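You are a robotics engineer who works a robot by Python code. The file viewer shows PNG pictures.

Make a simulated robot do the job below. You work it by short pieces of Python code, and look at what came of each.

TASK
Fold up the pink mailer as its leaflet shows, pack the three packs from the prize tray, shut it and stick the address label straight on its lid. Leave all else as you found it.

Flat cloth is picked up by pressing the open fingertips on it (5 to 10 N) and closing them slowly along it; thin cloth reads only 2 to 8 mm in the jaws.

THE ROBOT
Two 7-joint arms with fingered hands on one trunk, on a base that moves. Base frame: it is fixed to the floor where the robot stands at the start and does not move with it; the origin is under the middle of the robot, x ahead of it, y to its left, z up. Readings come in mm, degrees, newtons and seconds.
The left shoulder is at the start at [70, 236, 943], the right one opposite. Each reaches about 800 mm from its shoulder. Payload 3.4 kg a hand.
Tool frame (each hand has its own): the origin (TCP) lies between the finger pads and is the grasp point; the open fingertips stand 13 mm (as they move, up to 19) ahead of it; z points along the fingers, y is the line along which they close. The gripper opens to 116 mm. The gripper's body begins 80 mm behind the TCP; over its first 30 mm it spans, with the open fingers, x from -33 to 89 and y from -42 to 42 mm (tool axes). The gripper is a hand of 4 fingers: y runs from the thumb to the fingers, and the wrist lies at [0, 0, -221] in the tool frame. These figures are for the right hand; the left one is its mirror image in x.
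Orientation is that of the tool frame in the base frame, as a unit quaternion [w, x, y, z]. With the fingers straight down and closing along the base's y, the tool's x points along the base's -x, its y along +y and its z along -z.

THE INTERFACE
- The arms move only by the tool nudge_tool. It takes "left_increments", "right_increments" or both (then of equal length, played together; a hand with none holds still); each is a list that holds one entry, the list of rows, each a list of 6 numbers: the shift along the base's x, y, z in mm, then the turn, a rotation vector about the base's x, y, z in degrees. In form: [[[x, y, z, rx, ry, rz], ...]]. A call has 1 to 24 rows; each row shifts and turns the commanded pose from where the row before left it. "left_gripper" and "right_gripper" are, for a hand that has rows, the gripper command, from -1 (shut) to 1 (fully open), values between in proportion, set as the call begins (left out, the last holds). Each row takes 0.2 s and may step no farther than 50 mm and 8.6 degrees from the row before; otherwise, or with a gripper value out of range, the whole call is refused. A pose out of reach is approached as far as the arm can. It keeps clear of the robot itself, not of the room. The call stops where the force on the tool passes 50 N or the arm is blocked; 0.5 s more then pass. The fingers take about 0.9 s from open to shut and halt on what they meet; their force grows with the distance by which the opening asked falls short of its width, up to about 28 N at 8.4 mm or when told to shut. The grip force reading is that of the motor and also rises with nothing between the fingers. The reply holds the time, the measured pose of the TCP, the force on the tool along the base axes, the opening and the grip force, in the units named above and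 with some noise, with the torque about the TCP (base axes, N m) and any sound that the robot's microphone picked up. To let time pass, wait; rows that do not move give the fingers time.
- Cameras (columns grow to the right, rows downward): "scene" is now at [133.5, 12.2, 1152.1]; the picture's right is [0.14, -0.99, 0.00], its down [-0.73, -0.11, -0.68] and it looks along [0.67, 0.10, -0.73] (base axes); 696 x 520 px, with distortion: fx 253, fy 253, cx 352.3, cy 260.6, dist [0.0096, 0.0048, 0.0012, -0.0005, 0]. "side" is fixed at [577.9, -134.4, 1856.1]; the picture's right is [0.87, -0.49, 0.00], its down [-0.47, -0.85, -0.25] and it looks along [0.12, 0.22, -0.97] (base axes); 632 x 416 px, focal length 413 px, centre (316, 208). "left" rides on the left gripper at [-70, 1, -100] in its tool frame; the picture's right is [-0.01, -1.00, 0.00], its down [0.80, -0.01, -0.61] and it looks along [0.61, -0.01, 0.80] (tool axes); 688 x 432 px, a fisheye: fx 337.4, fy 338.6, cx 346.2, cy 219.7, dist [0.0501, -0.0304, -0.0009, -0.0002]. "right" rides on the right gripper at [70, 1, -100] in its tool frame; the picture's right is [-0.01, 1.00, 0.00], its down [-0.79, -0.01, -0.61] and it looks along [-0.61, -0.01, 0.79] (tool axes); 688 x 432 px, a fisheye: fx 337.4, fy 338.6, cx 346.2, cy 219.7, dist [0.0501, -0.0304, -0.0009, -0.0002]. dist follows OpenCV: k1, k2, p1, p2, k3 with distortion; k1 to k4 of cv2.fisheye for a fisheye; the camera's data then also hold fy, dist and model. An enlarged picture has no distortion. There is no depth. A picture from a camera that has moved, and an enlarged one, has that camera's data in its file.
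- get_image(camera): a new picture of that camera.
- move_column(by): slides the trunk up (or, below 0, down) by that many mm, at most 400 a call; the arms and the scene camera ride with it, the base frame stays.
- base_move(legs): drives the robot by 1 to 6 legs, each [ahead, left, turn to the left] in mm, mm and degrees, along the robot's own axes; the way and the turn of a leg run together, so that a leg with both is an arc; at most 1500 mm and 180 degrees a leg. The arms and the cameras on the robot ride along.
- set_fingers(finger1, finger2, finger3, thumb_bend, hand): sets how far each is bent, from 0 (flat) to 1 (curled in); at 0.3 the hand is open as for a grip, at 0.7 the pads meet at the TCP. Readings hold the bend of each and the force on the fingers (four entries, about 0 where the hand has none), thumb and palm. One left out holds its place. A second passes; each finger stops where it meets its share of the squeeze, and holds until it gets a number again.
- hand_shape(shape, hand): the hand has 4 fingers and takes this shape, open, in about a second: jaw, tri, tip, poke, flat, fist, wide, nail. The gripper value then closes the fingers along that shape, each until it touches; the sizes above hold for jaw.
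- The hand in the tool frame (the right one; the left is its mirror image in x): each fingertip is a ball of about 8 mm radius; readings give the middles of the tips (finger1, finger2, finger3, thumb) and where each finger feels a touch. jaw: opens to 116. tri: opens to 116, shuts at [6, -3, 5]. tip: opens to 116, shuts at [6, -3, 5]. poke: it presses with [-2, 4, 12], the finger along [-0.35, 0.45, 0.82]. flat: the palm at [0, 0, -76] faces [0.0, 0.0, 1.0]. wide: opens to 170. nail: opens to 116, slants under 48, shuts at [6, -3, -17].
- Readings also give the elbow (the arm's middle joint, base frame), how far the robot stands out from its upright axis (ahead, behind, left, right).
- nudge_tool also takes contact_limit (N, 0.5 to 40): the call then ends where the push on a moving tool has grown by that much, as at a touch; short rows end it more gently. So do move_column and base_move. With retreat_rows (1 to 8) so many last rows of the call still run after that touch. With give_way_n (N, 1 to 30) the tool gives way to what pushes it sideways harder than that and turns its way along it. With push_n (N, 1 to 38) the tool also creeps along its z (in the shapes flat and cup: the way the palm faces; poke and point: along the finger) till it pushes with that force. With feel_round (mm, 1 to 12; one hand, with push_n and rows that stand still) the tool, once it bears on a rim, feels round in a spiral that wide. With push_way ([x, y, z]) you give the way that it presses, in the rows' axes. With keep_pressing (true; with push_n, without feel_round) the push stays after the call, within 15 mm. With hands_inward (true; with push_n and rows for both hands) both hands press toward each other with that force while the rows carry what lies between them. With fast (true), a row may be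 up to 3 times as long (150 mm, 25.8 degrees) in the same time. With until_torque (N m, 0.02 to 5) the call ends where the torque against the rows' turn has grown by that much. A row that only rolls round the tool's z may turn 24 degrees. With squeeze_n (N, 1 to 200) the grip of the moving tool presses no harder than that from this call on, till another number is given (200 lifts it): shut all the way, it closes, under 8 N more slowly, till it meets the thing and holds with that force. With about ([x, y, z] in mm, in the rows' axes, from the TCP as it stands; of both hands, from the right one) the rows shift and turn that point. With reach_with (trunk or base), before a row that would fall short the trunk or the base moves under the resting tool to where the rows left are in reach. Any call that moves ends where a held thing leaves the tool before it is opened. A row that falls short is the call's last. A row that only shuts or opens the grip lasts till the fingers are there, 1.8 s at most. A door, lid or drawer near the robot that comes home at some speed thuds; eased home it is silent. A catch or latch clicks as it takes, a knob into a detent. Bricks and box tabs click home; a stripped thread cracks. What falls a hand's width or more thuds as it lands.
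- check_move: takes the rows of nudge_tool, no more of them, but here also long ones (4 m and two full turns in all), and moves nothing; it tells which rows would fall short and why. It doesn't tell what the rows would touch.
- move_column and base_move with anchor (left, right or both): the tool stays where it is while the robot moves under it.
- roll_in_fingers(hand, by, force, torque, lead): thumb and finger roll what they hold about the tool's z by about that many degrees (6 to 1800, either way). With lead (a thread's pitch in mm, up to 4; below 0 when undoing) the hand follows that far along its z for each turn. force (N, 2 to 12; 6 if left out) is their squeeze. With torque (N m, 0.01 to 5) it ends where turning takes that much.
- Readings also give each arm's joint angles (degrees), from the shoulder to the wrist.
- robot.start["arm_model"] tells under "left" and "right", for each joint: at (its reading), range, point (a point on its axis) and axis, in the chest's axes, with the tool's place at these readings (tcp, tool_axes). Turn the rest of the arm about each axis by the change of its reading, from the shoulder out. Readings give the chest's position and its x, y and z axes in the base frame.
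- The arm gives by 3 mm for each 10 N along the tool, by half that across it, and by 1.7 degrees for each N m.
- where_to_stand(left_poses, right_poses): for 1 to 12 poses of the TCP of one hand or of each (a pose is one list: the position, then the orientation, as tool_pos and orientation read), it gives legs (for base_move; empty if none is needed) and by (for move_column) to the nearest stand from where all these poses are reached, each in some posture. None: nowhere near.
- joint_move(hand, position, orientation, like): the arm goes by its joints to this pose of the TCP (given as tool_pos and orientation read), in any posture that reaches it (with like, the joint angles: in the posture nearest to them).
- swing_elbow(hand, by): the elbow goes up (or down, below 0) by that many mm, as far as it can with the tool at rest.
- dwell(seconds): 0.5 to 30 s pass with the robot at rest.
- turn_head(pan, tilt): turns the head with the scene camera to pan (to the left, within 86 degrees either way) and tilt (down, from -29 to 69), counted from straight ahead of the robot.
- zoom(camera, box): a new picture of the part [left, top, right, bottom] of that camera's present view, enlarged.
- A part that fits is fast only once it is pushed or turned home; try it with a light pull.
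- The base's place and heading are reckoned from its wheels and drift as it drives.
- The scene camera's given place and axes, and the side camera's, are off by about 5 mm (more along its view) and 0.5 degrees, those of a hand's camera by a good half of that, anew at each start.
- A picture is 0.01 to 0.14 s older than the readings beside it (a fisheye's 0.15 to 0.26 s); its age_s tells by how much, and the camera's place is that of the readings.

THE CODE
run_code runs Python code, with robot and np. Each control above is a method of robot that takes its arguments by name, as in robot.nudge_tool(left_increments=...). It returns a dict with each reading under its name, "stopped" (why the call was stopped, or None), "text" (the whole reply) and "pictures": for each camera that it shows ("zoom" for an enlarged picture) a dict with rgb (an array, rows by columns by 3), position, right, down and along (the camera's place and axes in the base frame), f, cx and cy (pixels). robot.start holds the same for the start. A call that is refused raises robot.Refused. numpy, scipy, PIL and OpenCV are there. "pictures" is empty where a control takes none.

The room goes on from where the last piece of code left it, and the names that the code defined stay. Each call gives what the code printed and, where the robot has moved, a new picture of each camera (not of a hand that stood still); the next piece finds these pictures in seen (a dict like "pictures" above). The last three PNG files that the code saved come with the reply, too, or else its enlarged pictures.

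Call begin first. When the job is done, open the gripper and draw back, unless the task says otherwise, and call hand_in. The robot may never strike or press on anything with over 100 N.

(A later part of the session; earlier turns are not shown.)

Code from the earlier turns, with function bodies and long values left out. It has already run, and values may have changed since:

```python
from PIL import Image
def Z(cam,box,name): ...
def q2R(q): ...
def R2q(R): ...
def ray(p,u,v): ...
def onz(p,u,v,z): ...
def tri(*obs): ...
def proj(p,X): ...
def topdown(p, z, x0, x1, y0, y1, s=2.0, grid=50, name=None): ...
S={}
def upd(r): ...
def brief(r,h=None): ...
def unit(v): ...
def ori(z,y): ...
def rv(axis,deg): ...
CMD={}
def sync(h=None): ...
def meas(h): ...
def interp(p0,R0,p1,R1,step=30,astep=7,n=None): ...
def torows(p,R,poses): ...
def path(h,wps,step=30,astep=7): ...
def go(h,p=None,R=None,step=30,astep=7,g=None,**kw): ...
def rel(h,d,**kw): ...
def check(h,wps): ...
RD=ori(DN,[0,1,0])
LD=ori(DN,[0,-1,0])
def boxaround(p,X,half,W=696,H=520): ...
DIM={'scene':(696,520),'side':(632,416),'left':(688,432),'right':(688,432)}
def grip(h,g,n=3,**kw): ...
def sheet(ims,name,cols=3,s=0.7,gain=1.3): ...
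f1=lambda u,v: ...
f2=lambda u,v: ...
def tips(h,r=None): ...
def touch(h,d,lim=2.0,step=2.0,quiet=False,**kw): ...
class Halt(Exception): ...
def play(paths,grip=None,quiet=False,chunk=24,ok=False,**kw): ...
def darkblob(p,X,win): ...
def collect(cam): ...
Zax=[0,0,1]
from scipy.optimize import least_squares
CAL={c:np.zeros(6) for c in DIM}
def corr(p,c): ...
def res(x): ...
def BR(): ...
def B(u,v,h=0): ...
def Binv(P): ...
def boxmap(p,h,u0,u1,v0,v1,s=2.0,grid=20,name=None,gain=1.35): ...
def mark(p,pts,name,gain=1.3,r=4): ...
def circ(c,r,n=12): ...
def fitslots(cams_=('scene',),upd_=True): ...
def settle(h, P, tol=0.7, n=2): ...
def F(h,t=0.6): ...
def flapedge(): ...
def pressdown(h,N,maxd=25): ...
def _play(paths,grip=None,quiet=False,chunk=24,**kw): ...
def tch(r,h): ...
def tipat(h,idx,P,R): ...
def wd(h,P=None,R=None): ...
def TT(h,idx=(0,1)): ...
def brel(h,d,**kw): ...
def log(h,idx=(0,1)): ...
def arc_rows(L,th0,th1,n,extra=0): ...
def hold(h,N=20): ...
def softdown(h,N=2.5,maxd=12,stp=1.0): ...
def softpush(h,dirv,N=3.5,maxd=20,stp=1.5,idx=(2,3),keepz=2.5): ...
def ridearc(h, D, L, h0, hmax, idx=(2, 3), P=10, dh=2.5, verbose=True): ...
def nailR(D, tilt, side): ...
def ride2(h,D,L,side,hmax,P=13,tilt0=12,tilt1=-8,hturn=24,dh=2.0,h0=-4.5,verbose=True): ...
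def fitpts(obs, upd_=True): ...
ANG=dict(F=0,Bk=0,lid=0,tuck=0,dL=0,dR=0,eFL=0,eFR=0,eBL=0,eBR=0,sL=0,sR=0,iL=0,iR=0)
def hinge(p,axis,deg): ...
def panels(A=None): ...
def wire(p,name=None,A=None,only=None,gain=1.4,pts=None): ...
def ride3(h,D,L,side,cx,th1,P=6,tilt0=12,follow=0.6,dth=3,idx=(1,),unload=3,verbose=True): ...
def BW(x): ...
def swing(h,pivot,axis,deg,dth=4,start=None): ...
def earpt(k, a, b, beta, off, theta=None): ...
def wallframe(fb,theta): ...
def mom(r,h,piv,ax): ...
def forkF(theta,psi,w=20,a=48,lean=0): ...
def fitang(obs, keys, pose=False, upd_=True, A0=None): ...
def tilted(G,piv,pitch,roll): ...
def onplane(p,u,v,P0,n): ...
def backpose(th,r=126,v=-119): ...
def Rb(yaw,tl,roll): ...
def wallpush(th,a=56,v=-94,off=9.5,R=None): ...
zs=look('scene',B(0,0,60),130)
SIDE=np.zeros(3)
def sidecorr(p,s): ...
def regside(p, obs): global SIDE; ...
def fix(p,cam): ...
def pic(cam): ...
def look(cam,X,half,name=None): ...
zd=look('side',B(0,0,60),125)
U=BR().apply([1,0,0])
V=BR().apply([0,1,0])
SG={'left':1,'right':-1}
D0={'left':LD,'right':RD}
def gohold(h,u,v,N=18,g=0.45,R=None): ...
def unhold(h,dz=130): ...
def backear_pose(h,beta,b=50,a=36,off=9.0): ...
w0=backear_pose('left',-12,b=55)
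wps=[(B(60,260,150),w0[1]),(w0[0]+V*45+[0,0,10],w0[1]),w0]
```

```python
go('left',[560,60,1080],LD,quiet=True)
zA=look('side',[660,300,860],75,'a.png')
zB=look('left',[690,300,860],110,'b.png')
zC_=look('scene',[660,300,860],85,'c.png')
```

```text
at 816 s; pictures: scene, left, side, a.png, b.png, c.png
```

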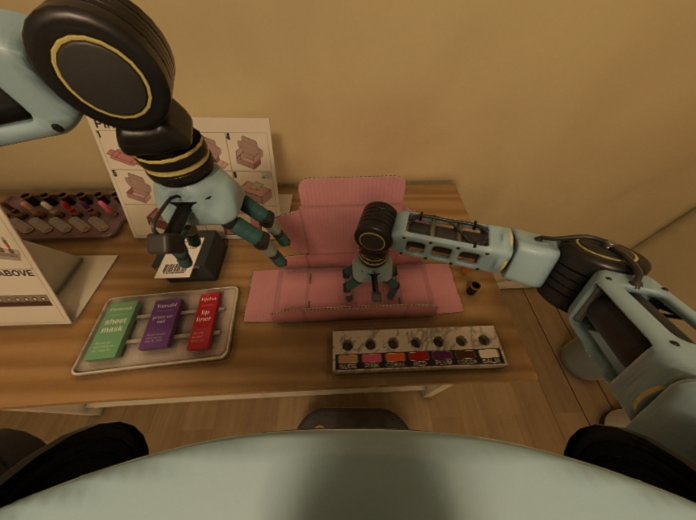

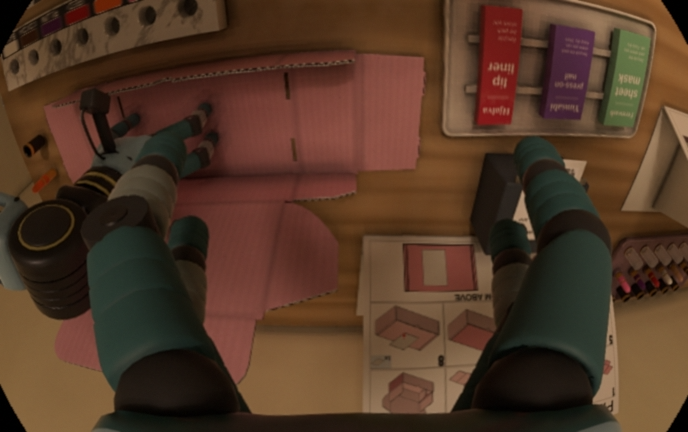

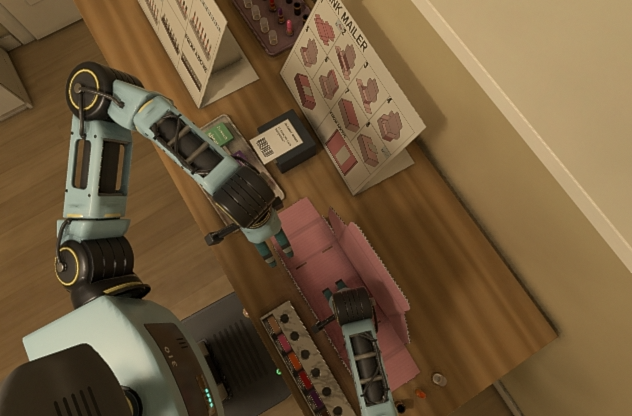

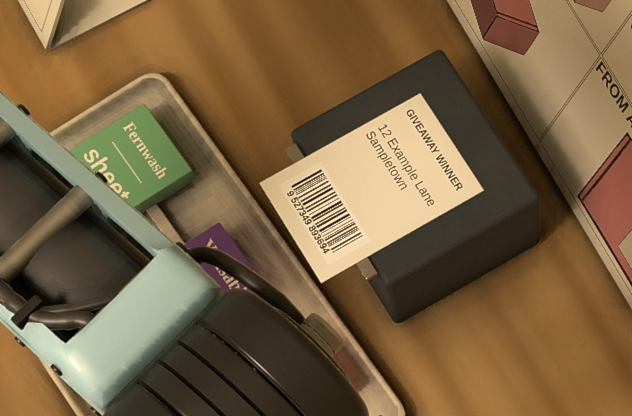

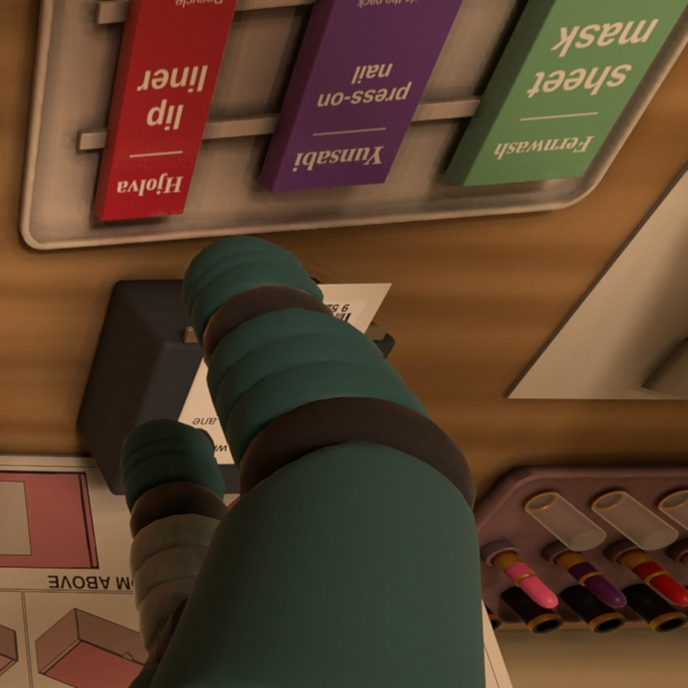

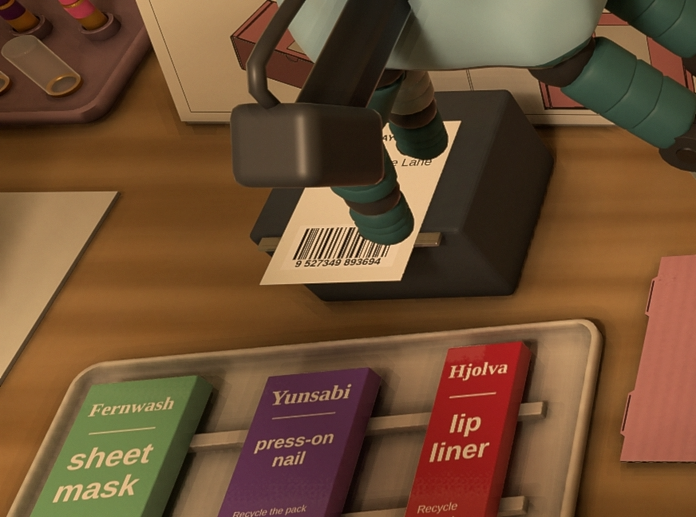

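```python
print('label FL',tri((zA,260,182),(zC_,260,284),(zB,392,283)))
print('label FR',tri((zA,321,282),(zC_,401,280)))
print('label BR',tri((zA,484,189),(zC_,461,121)))
print('disp top BR',tri((zA,528,197),(zC_,510,91)))
print('disp foot FR',tri((zA,397,323),(zC_,514,295),(zB,117,281)))
print('green far L',tri((zA,143,105),(zC_,92,381)),'far R',tri((zA,189,164),(zC_,197,376)))
```

```text
label FL (array([634.5, 328.5, 876.1]), [2.3, 0.4, 2.3])
label FR (array([637.7, 252.5, 874.2]), [0.9, 0.9])
label BR (array([752.3, 257. , 873.1]), [1.2, 1.2])
disp top BR (array([773.4, 235.1, 876.1]), [1.7, 1.7])
disp foot FR (array([671.8, 234.4, 800. ]), [2.2, 0.8, 2.8])
green far L (array([597.7, 433.4, 832.4]), [0.6, 0.6]) far R (array([605.7, 386.8, 821.2]), [0.1, 0.1])
at 816 s; pictures: none, as the robot has not moved
```

```python
def backear_pose(h,beta,a=38,off=9.0,b=None):
    s=SG[h]; k='B'+('L' if s>0 else 'R')
    b=np.interp(beta,[50,100],[57,50]) if b is None else b
    yaw=np.interp(beta,[10,100],[0,42])
    R=BR()*rv(Zax,s*yaw)*rv([1,0,0],-s*54)*D0[h]
    c=np.array([-19*s,0,5.])
    return (BW(earpt(k,a,b,beta,-off))-R.apply(c),R)
w0=backear_pose('left',-12)
play({'left':path('left',[(B(0,260,190),BR()*rv([1,0,0],-30)*LD),(B(112,215,130),w0[1]),(w0[0]+V*12+[0,0,45],w0[1]),w0],step=20)},grip={'left':-0.97},quiet=True); log('left',(0,3))
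ims=[look('scene',B(40,150,40),75)['rgb']]
for bs in [(0,40),(45,80),(85,121)]:
    play({'left':path('left',[backear_pose('left',b) for b in np.arange(bs[0],bs[1]+1,5)],step=8,astep=4)},quiet=True); log('left',(0,3))
    ims.append(wire(look('scene',B(40,130,40),75),None,dict(eBL=bs[1]),only=['eBL','Bk','base'],gain=1))
sheet(ims,'a.png',cols=2,s=.9)
```

```text
[ 97.9 167.1  33.7] F [ 0.4 -0.1 -0.1] [0.0, 0.0, 0.0, 0.0, 0.1] [] []
[ 48.8 163.1  33.5] F [3.1 1.7 0. ] [0.1, 0.1, 0.0, 0.0, 0.0] [] []
[ 26.4 131.   34.3] F [-0.2  0.8  0.5] [0.1, 0.0, 0.1, 0.1, 0.0] [] []
[28.9 97.  32.3] F [-1.2  1.9 -0.4] [0.0, 0.1, 0.0, 0.0, 0.0] [] []
at 828 s; pictures: scene, left, side, a.png
```

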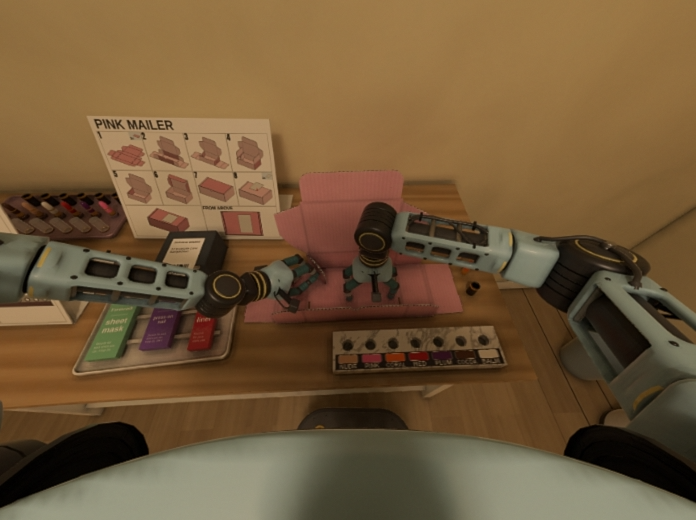

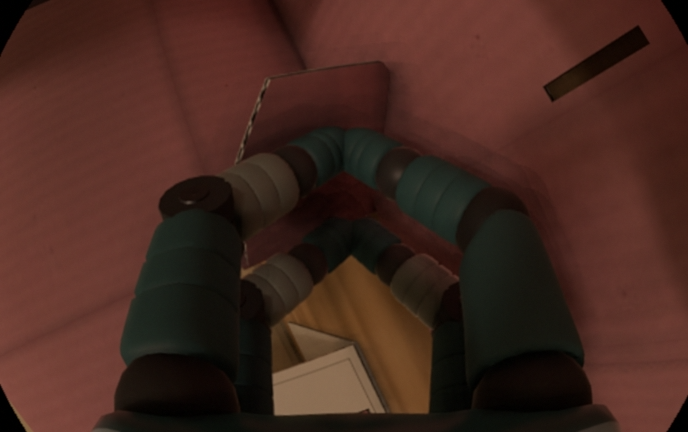

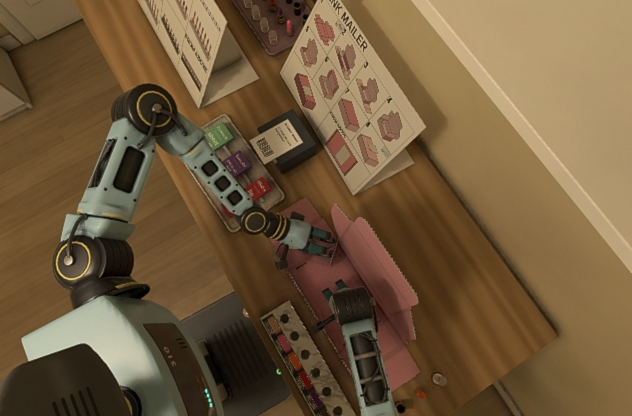

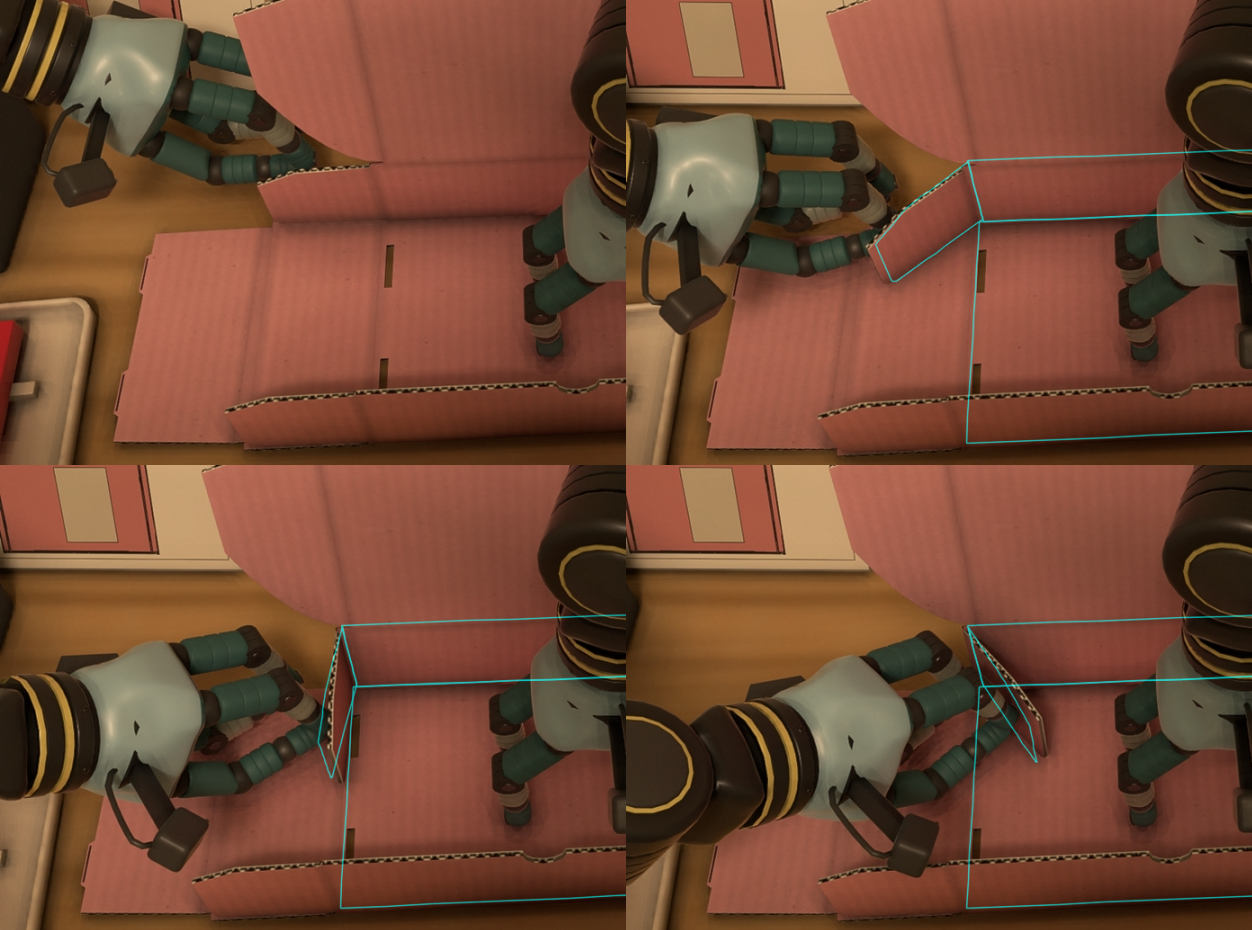

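```python
play({'left':path('left',[backear_pose('left',b) for b in np.arange(110,69,-10)],step=8,astep=4)},quiet=True)
go('left',CMD['left'][0]+V*40+[0,0,60],step=15,quiet=True)
zs=look('scene',B(20,100,40),65); wire(zs,'a.png',dict(eBL=90),only=['eBL','Bk','base','F','lid'])
zd=look('side',B(20,60,40),80); wire(zd,'b.png',dict(eBL=90),only=['eBL','Bk','base','F','lid']);
```

```text
at 833 s; pictures: scene, left, side, a.png, b.png
```

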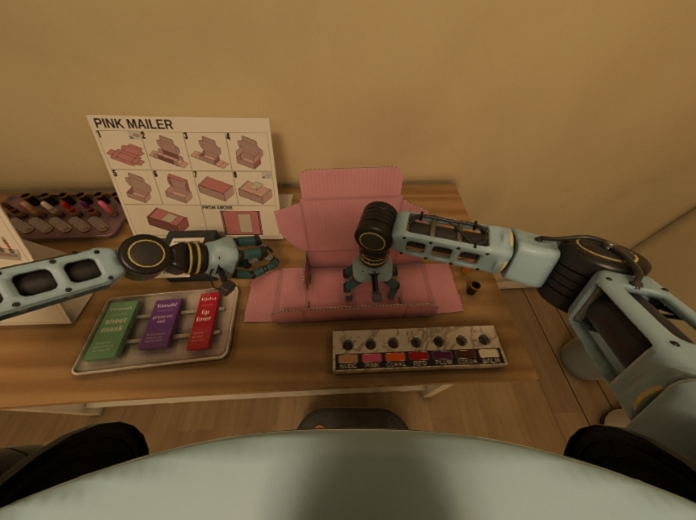

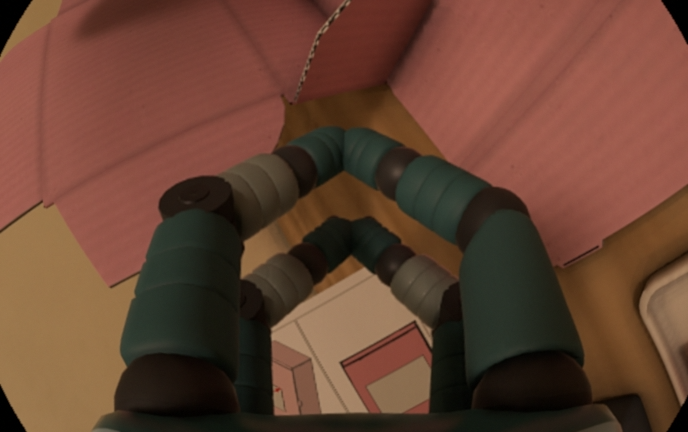

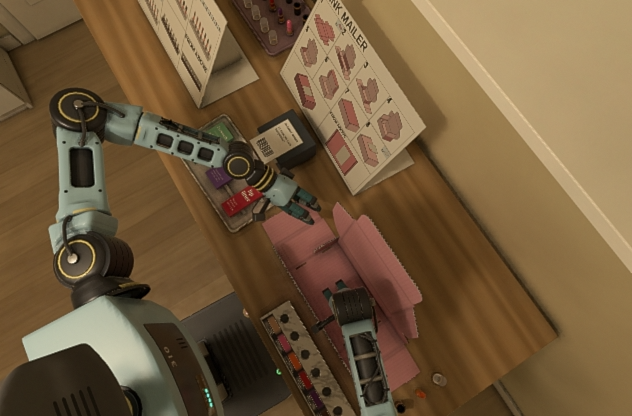

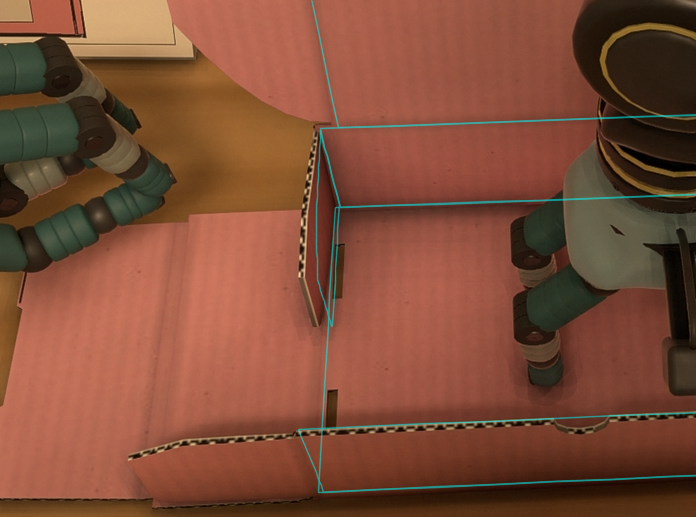

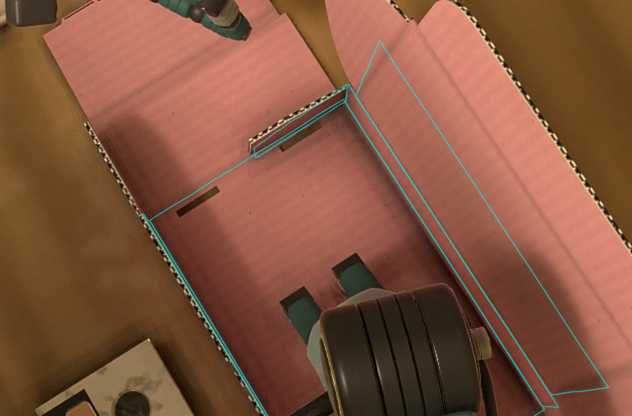

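```python
fitang([(zs,302,276,'eBL',3),(zs,315,325,'eBL',2),(zd,251,142,'eBL',3),(zd,347,88,'Bk',1),(zs,317,126,'Bk',1),(zd,413,20,'lid',1),(zs,297,433,'F',1),(zd,143,214,'F',1)],['eBL','Bk','lid','F'])
za=look('side',B(100,0,200),70)
robot.dwell(seconds=15)
zb=look('side',B(100,0,200),70)
sheet([wire(za,gain=1),wire(zb,gain=1)],'a.png',cols=2,s=1)
```

```text
fit {'eBL': 85.1, 'Bk': 90.8, 'lid': -11.7, 'F': 88.6} err 2.1
at 848 s; pictures: scene, right, side, a.png
```

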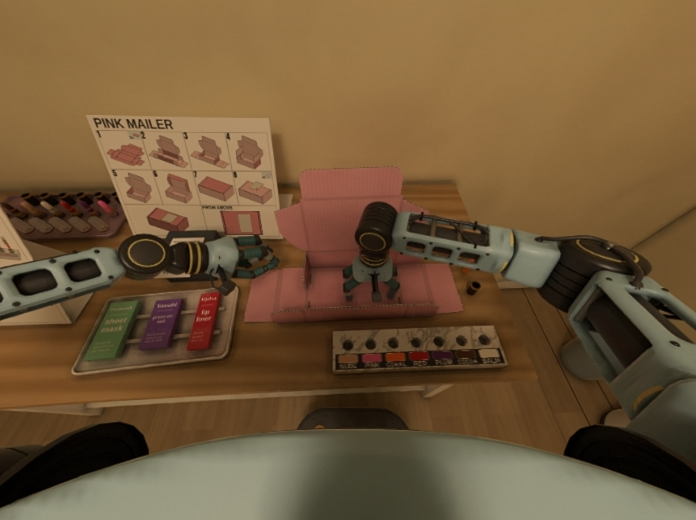

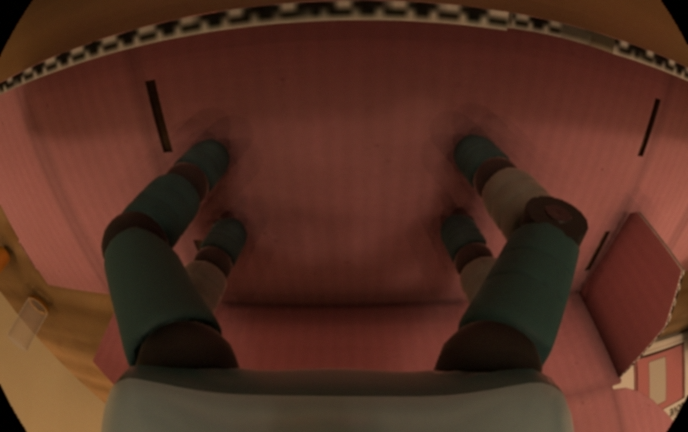

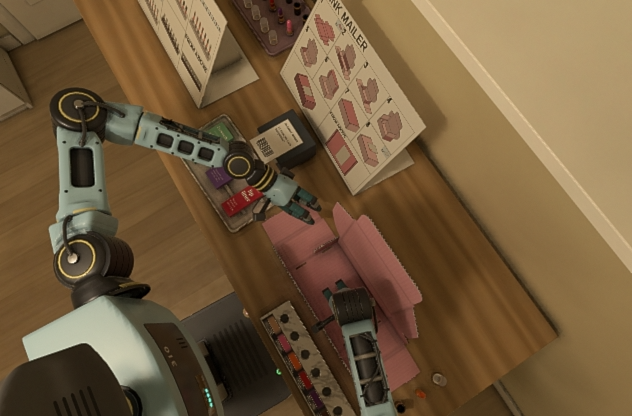

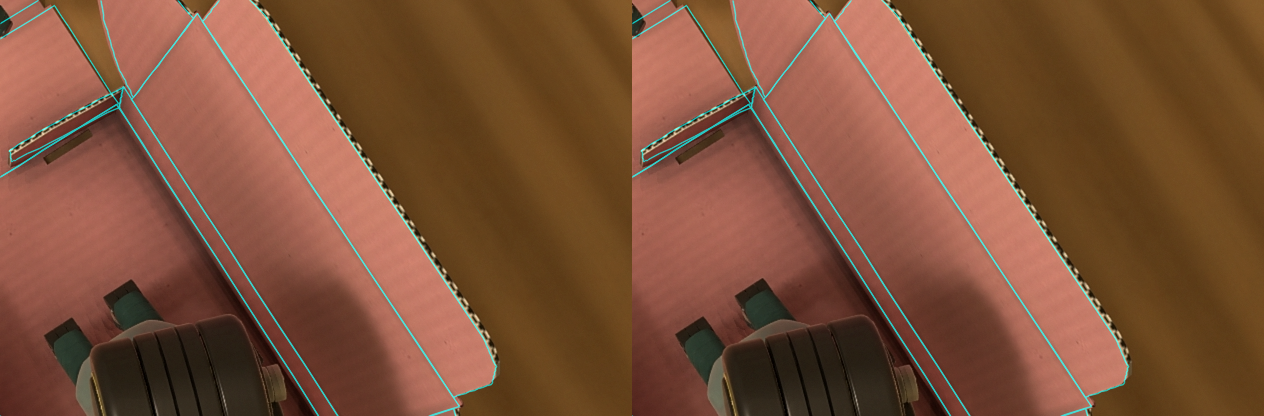

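```python
play({'left':path('left',[(backear_pose('left',70)[0]+V*15+[0,0,15],backear_pose('left',70)[1])]+[backear_pose('left',b) for b in (70,80,90,100,110,118,122,125)],step=8,astep=4)},quiet=True)
play({'left':path('left',[backear_pose('left',b) for b in np.arange(110,69,-10)],step=8,astep=4)},quiet=True)
go('left',CMD['left'][0]+V*50+[0,0,15]-U*10,step=15,quiet=True)
zs=look('scene',B(20,100,40),65); wire(zs,'a.png',dict(eBL=90),only=['eBL','Bk','base','F','lid'])
def frontear_pose(h,beta,a=40,off=9.0,b=50):
    s=SG[h]; k='F'+('L' if s>0 else 'R')
    yaw=np.interp(beta,[20,105],[0,-48])
    R=BR()*rv(Zax,s*yaw)*rv([1,0,0],s*0)*D0[h]
    return (tipat(h,[1],BW(earpt(k,a,b,beta,-off)),R),R)
go('left',B(-40,230,130),BR()*rv([1,0,0],-20)*LD,g=0.45,quiet=True)
w0=frontear_pose('left',-14)
check('left',[(w0[0]+[0,0,70],w0[1]),w0]+[frontear_pose('left',b) for b in (30,60,90,125)]); print(Binv(w0[0]),S['left_fingertips'])
```

```text
left every row is in reach
left fingertips at the last pose, as now bent (base frame): [[586.0, 1.0, 834.0], [612.0, -26.0, 834.0], [683.0, 44.0, 834.0], [657.0, 71.0, 834.0]]
[-113.6  209.4   45.5] [[-19.2, 50.0, 4.4], [18.8, 50.1, 4.5], [18.8, -50.3, 5.3], [-19.2, -49.6, 4.4]]
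at 858 s; pictures: scene, left, side, a.png
```

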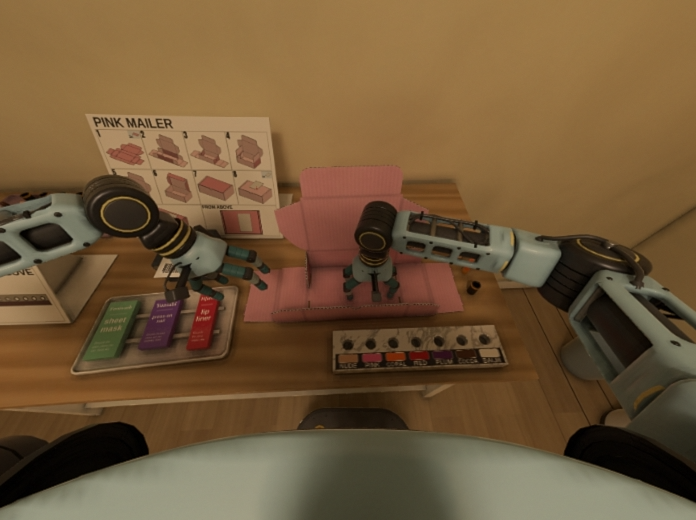

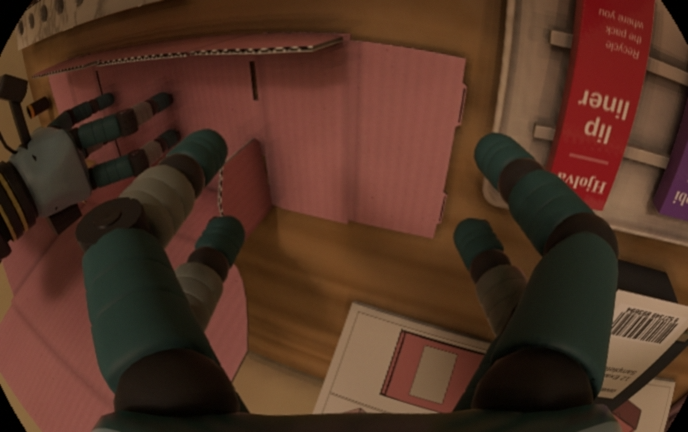

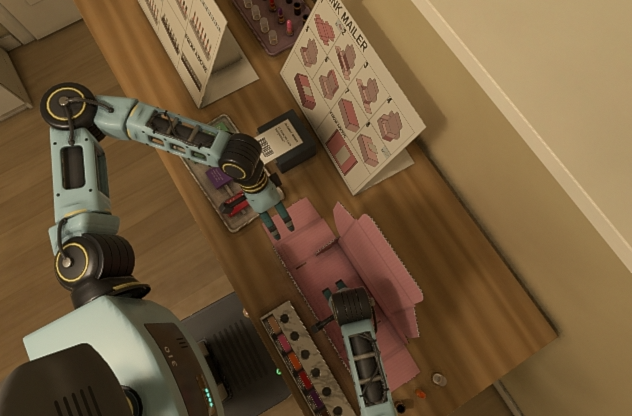

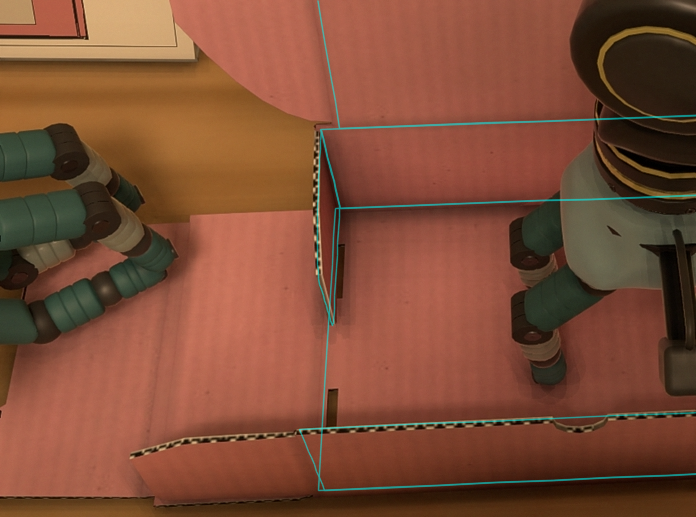

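```python
ANG['eBL']=90
play({'left':path('left',[(w0[0]+[0,0,70],w0[1]),w0],step=15)},quiet=True); log('left',(1,))
ims=[]
for bs in [(0,60),(65,126)]:
    play({'left':path('left',[frontear_pose('left',b) for b in list(np.arange(bs[0],bs[1],5))+[bs[1]]],step=8,astep=4)},quiet=True); log('left',(1,))
    ims.append(wire(look('left',B(-40,110,40),150),None,dict(eFL=bs[1]),only=['eFL','eBL','F','base'],gain=1))
play({'left':path('left',[frontear_pose('left',b) for b in np.arange(115,64,-10)],step=8,astep=4)},quiet=True)
go('left',CMD['left'][0]+V*25+[0,0,50],step=15,quiet=True)
zl=look('left',B(-40,110,40),150); ims.append(wire(zl,None,dict(eFL=90),only=['eFL','eBL','F','base'],gain=1))
zd=look('side',B(0,90,40),60); ims.append(wire(zd,None,dict(eFL=90),only=['eFL','eBL','F','base'],gain=1))
sheet(ims,'a.png',cols=2,s=.85)
```

```text
[-90.3 158.9  32.4] F [-0.2 -0.8  1. ] [0.0, 0.1, 0.1, 0.0, 0.1] [] []
[-32.1 145.1  36.4] F [-0.6  1.5  0.2] [0.1, 0.8, 0.0, 0.0, 0.0] ['[-, [24.2, 59.1, -20.8], -, -]'] []
[-23.8  90.5  34.3] F [0.4 1.3 0.7] [0.0, 0.8, 0.0, 0.1, 0.0] ['[-, [19.8, 61.6, -21.9], -, -]'] []
at 872 s; pictures: scene, left, side, a.png
```

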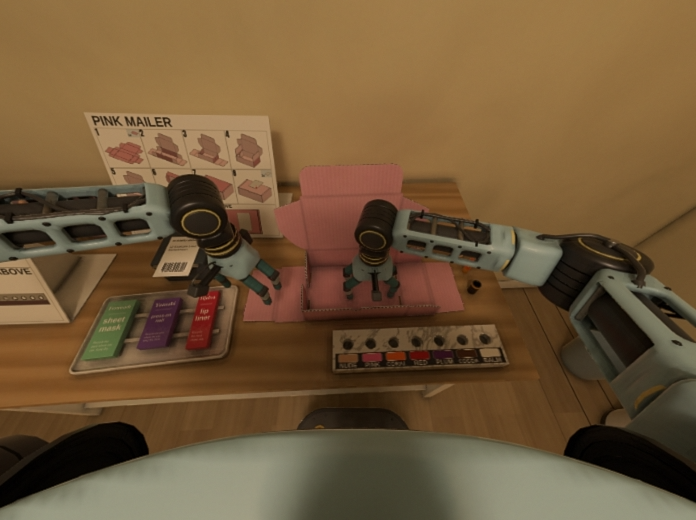

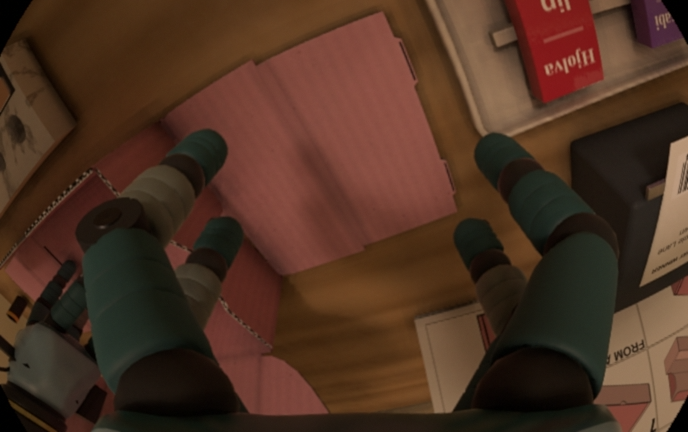

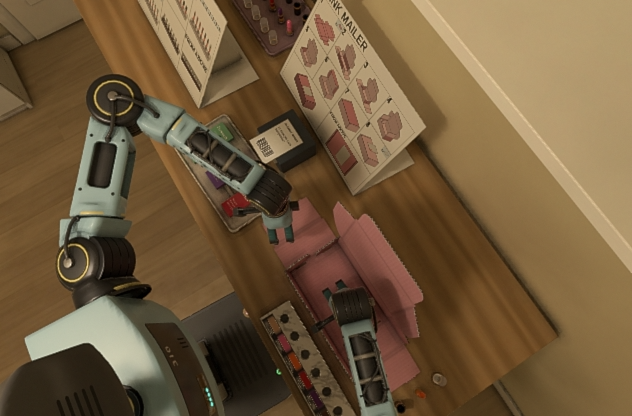

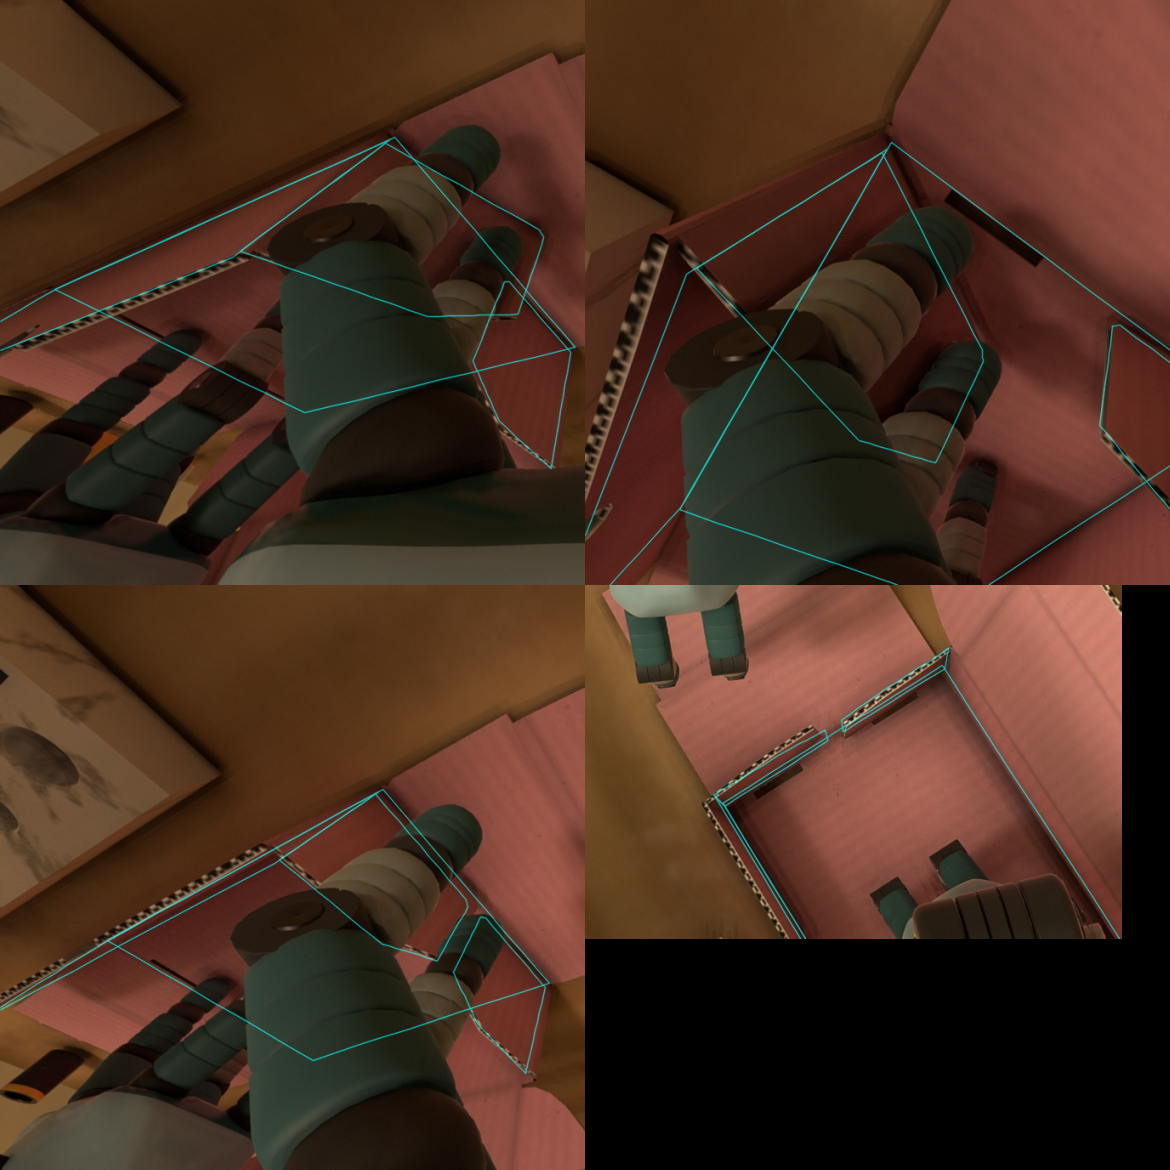

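```python
fitang([(zd,143.5,257.6,'F',1),(zd,267,169,'eFL',3),(zl,265/.85,(846-585)/.85,'F',1)],['F','eFL'],A0=dict(eFL=85))
ANG['F']=87
w0=frontear_pose('left',68)
play({'left':path('left',[(w0[0]+V*5+[0,0,20],w0[1]),w0]+[frontear_pose('left',b,a=36) for b in (80,90,100,110,120,126,131)],step=8,astep=4)},quiet=True); log('left',(1,))
play({'left':path('left',[frontear_pose('left',b) for b in np.arange(115,64,-10)],step=8,astep=4)},quiet=True)
go('left',CMD['left'][0]+V*45+[0,0,60],step=15,quiet=True)
zd=look('side',B(0,90,40),60); wire(zd,'a.png',dict(eFL=90),only=['eFL','eBL','F','base'])
zs=look('scene',B(0,100,40),60); wire(zs,'b.png',dict(eFL=90),only=['eFL','eBL','F','base']);
```

```text
fit {'F': 83.6, 'eFL': 87.0} err 2.4
[-27.   87.6  32. ] F [ 0.5  0.9 -0.1] [0.0, 0.8, 0.0, 0.0, 0.0] ['[-, [20.2, 61.4, -25.9], -, -]'] []
at 881 s; pictures: scene, left, side, a.png, b.png
```

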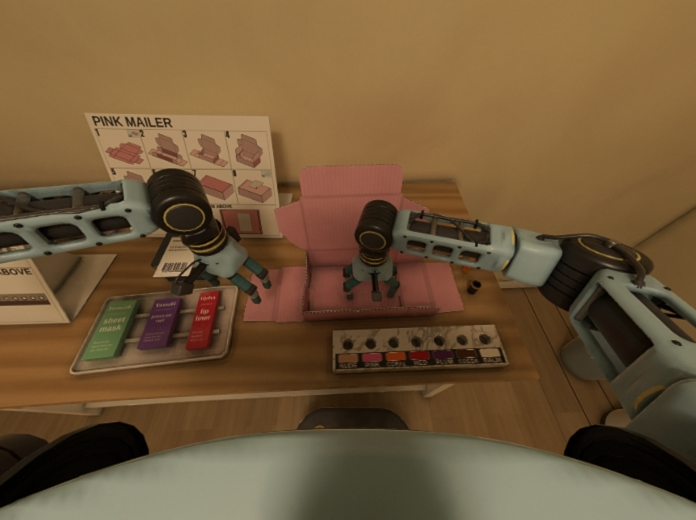

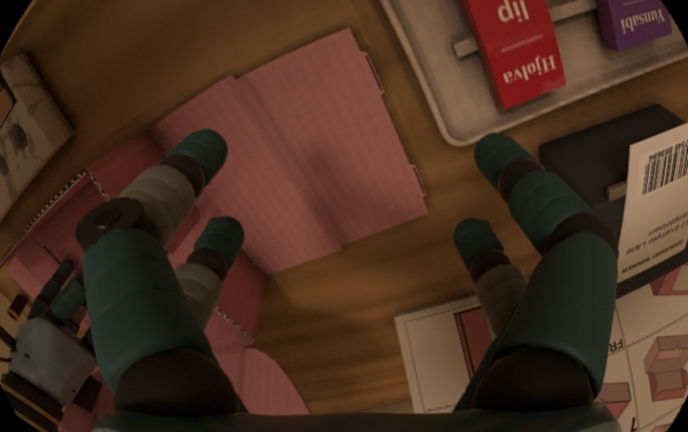

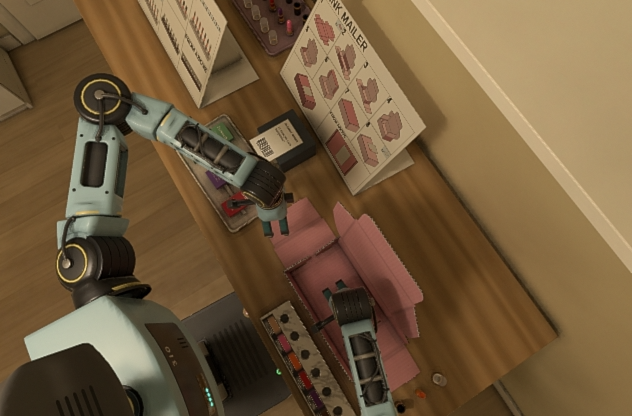

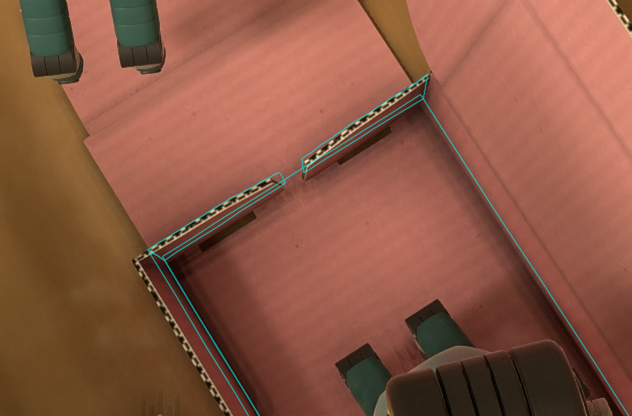

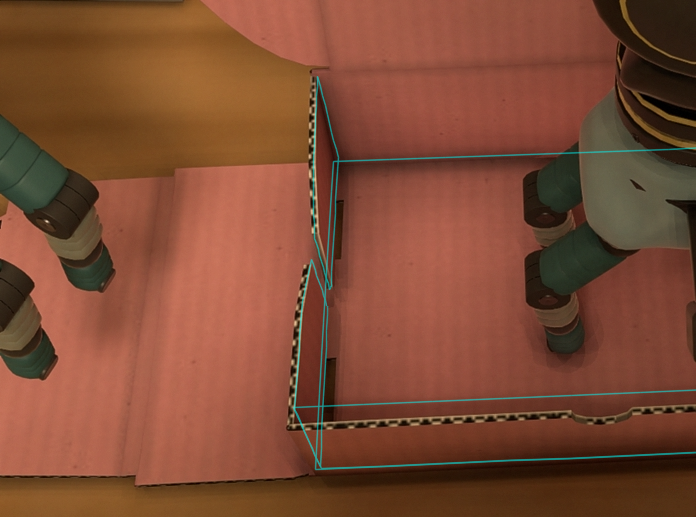

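```python
ANG.update(F=81,eFL=90)
unhold('right'); go('right',B(-30,-250,190),BR()*rv([1,0,0],25)*RD,quiet=True)
gohold('left',-5,35)
zs=look('scene',B(0,-130,40),70); wire(zs,'b.png')
w0=backear_pose('right',-12,a=40)
wps=[(B(112,-215,140),w0[1]),(w0[0]-V*10+[0,0,45],w0[1]),w0]
print([round(wd('right',*w)) for w in wps]); check('right',wps+[backear_pose('right',b) for b in (30,60,90,125)]);
```

```text
left [635.7 -82.4 815.9] F [0.3, 2.4, 18.0] w 84.2 ff [9.0, 0.0, 3.9, 0.0, 5.8, 0.1]
[518, 522, 534]
right every row is in reach
right fingertips at the last pose, as now bent (base frame): [[690.0, -185.0, 872.0], [720.0, -210.0, 872.0], [682.0, -254.0, 792.0], [653.0, -230.0, 791.0]]
at 894 s; pictures: scene, right, left, side, b.png
```

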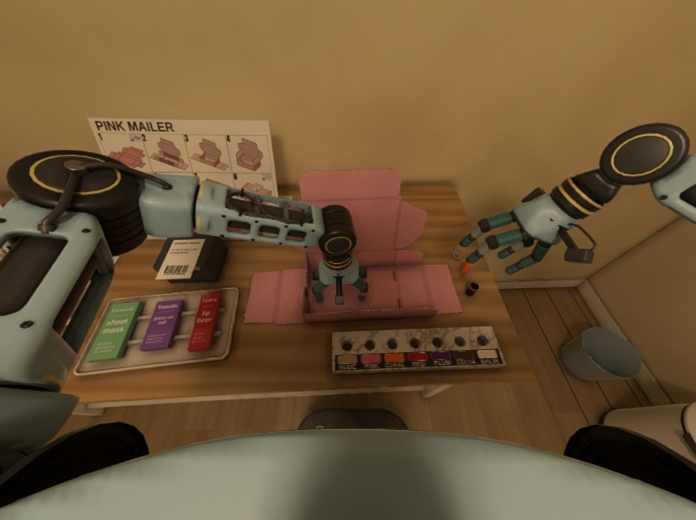

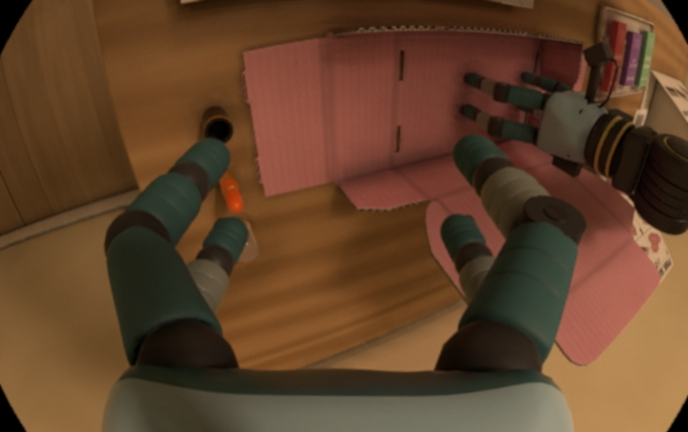

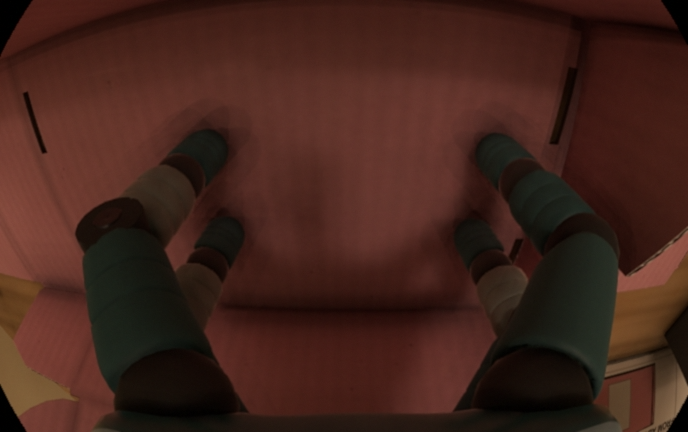

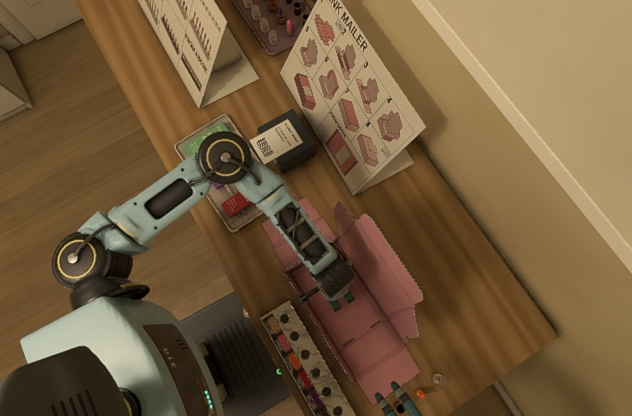

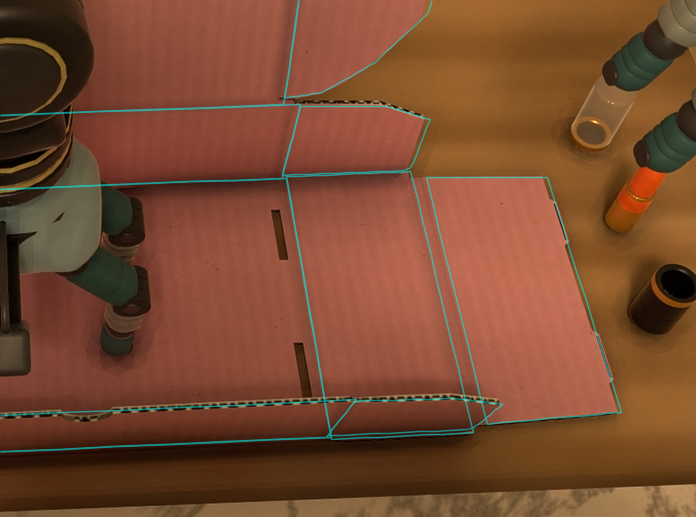

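```python
ps=pic('side'); wire(ps,'side_w.png')
pc=pic('scene'); wire(pc,'scene_w.png')
pr=pic('right'); wire(pr,'right_w.png')
print(wps)
for b in [-12,0,30,60,90,125]:
    P,R=backear_pose('right',b); print(b,np.round(Binv(P),1),np.round(R[:,2],2),np.round(R[:,1],2),np.round(wd('right',P,R)))
for b in [-14,0,30,60,90,130]:
    P,R=frontear_pose('right',b,a=44); print(b,np.round(Binv(P),1),np.round(R[:,2],2),np.round(R[:,1],2),np.round(wd('right',P,R)))
```

```text
[(array([ 760.8, -326.6,  939.5]), Rotation.from_matrix(array([[-1. , -0. , -0. ],
                            [-0. ,  0.6,  0.8],
                            [ 0. ,  0.8, -0.6]]))), (array([ 761.5, -292.5,  889.2]), Rotation.from_matrix(array([[-1. , -0. , -0. ],
                            [-0. ,  0.6,  0.8],
                            [ 0. ,  0.8, -0.6]]))), (array([ 761.1, -282.5,  844.2]), Rotation.from_matrix(array([[-1. , -0. , -0. ],
                            [-0. ,  0.6,  0.8],
                            [ 0. ,  0.8, -0.6]])))]
Traceback (most recent call last):
  File "code95", line 7, in <module>
    P,R=backear_pose('right',b); print(b,np.round(Binv(P),1),np.round(R[:,2],2),np.round(R[:,1],2),np.round(wd('right',P,R)))
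                                                                      ~^^^^^
TypeError: Single rotation is not subscriptable.
at 894 s; pictures: side_w.png, scene_w.png, right_w.png
```

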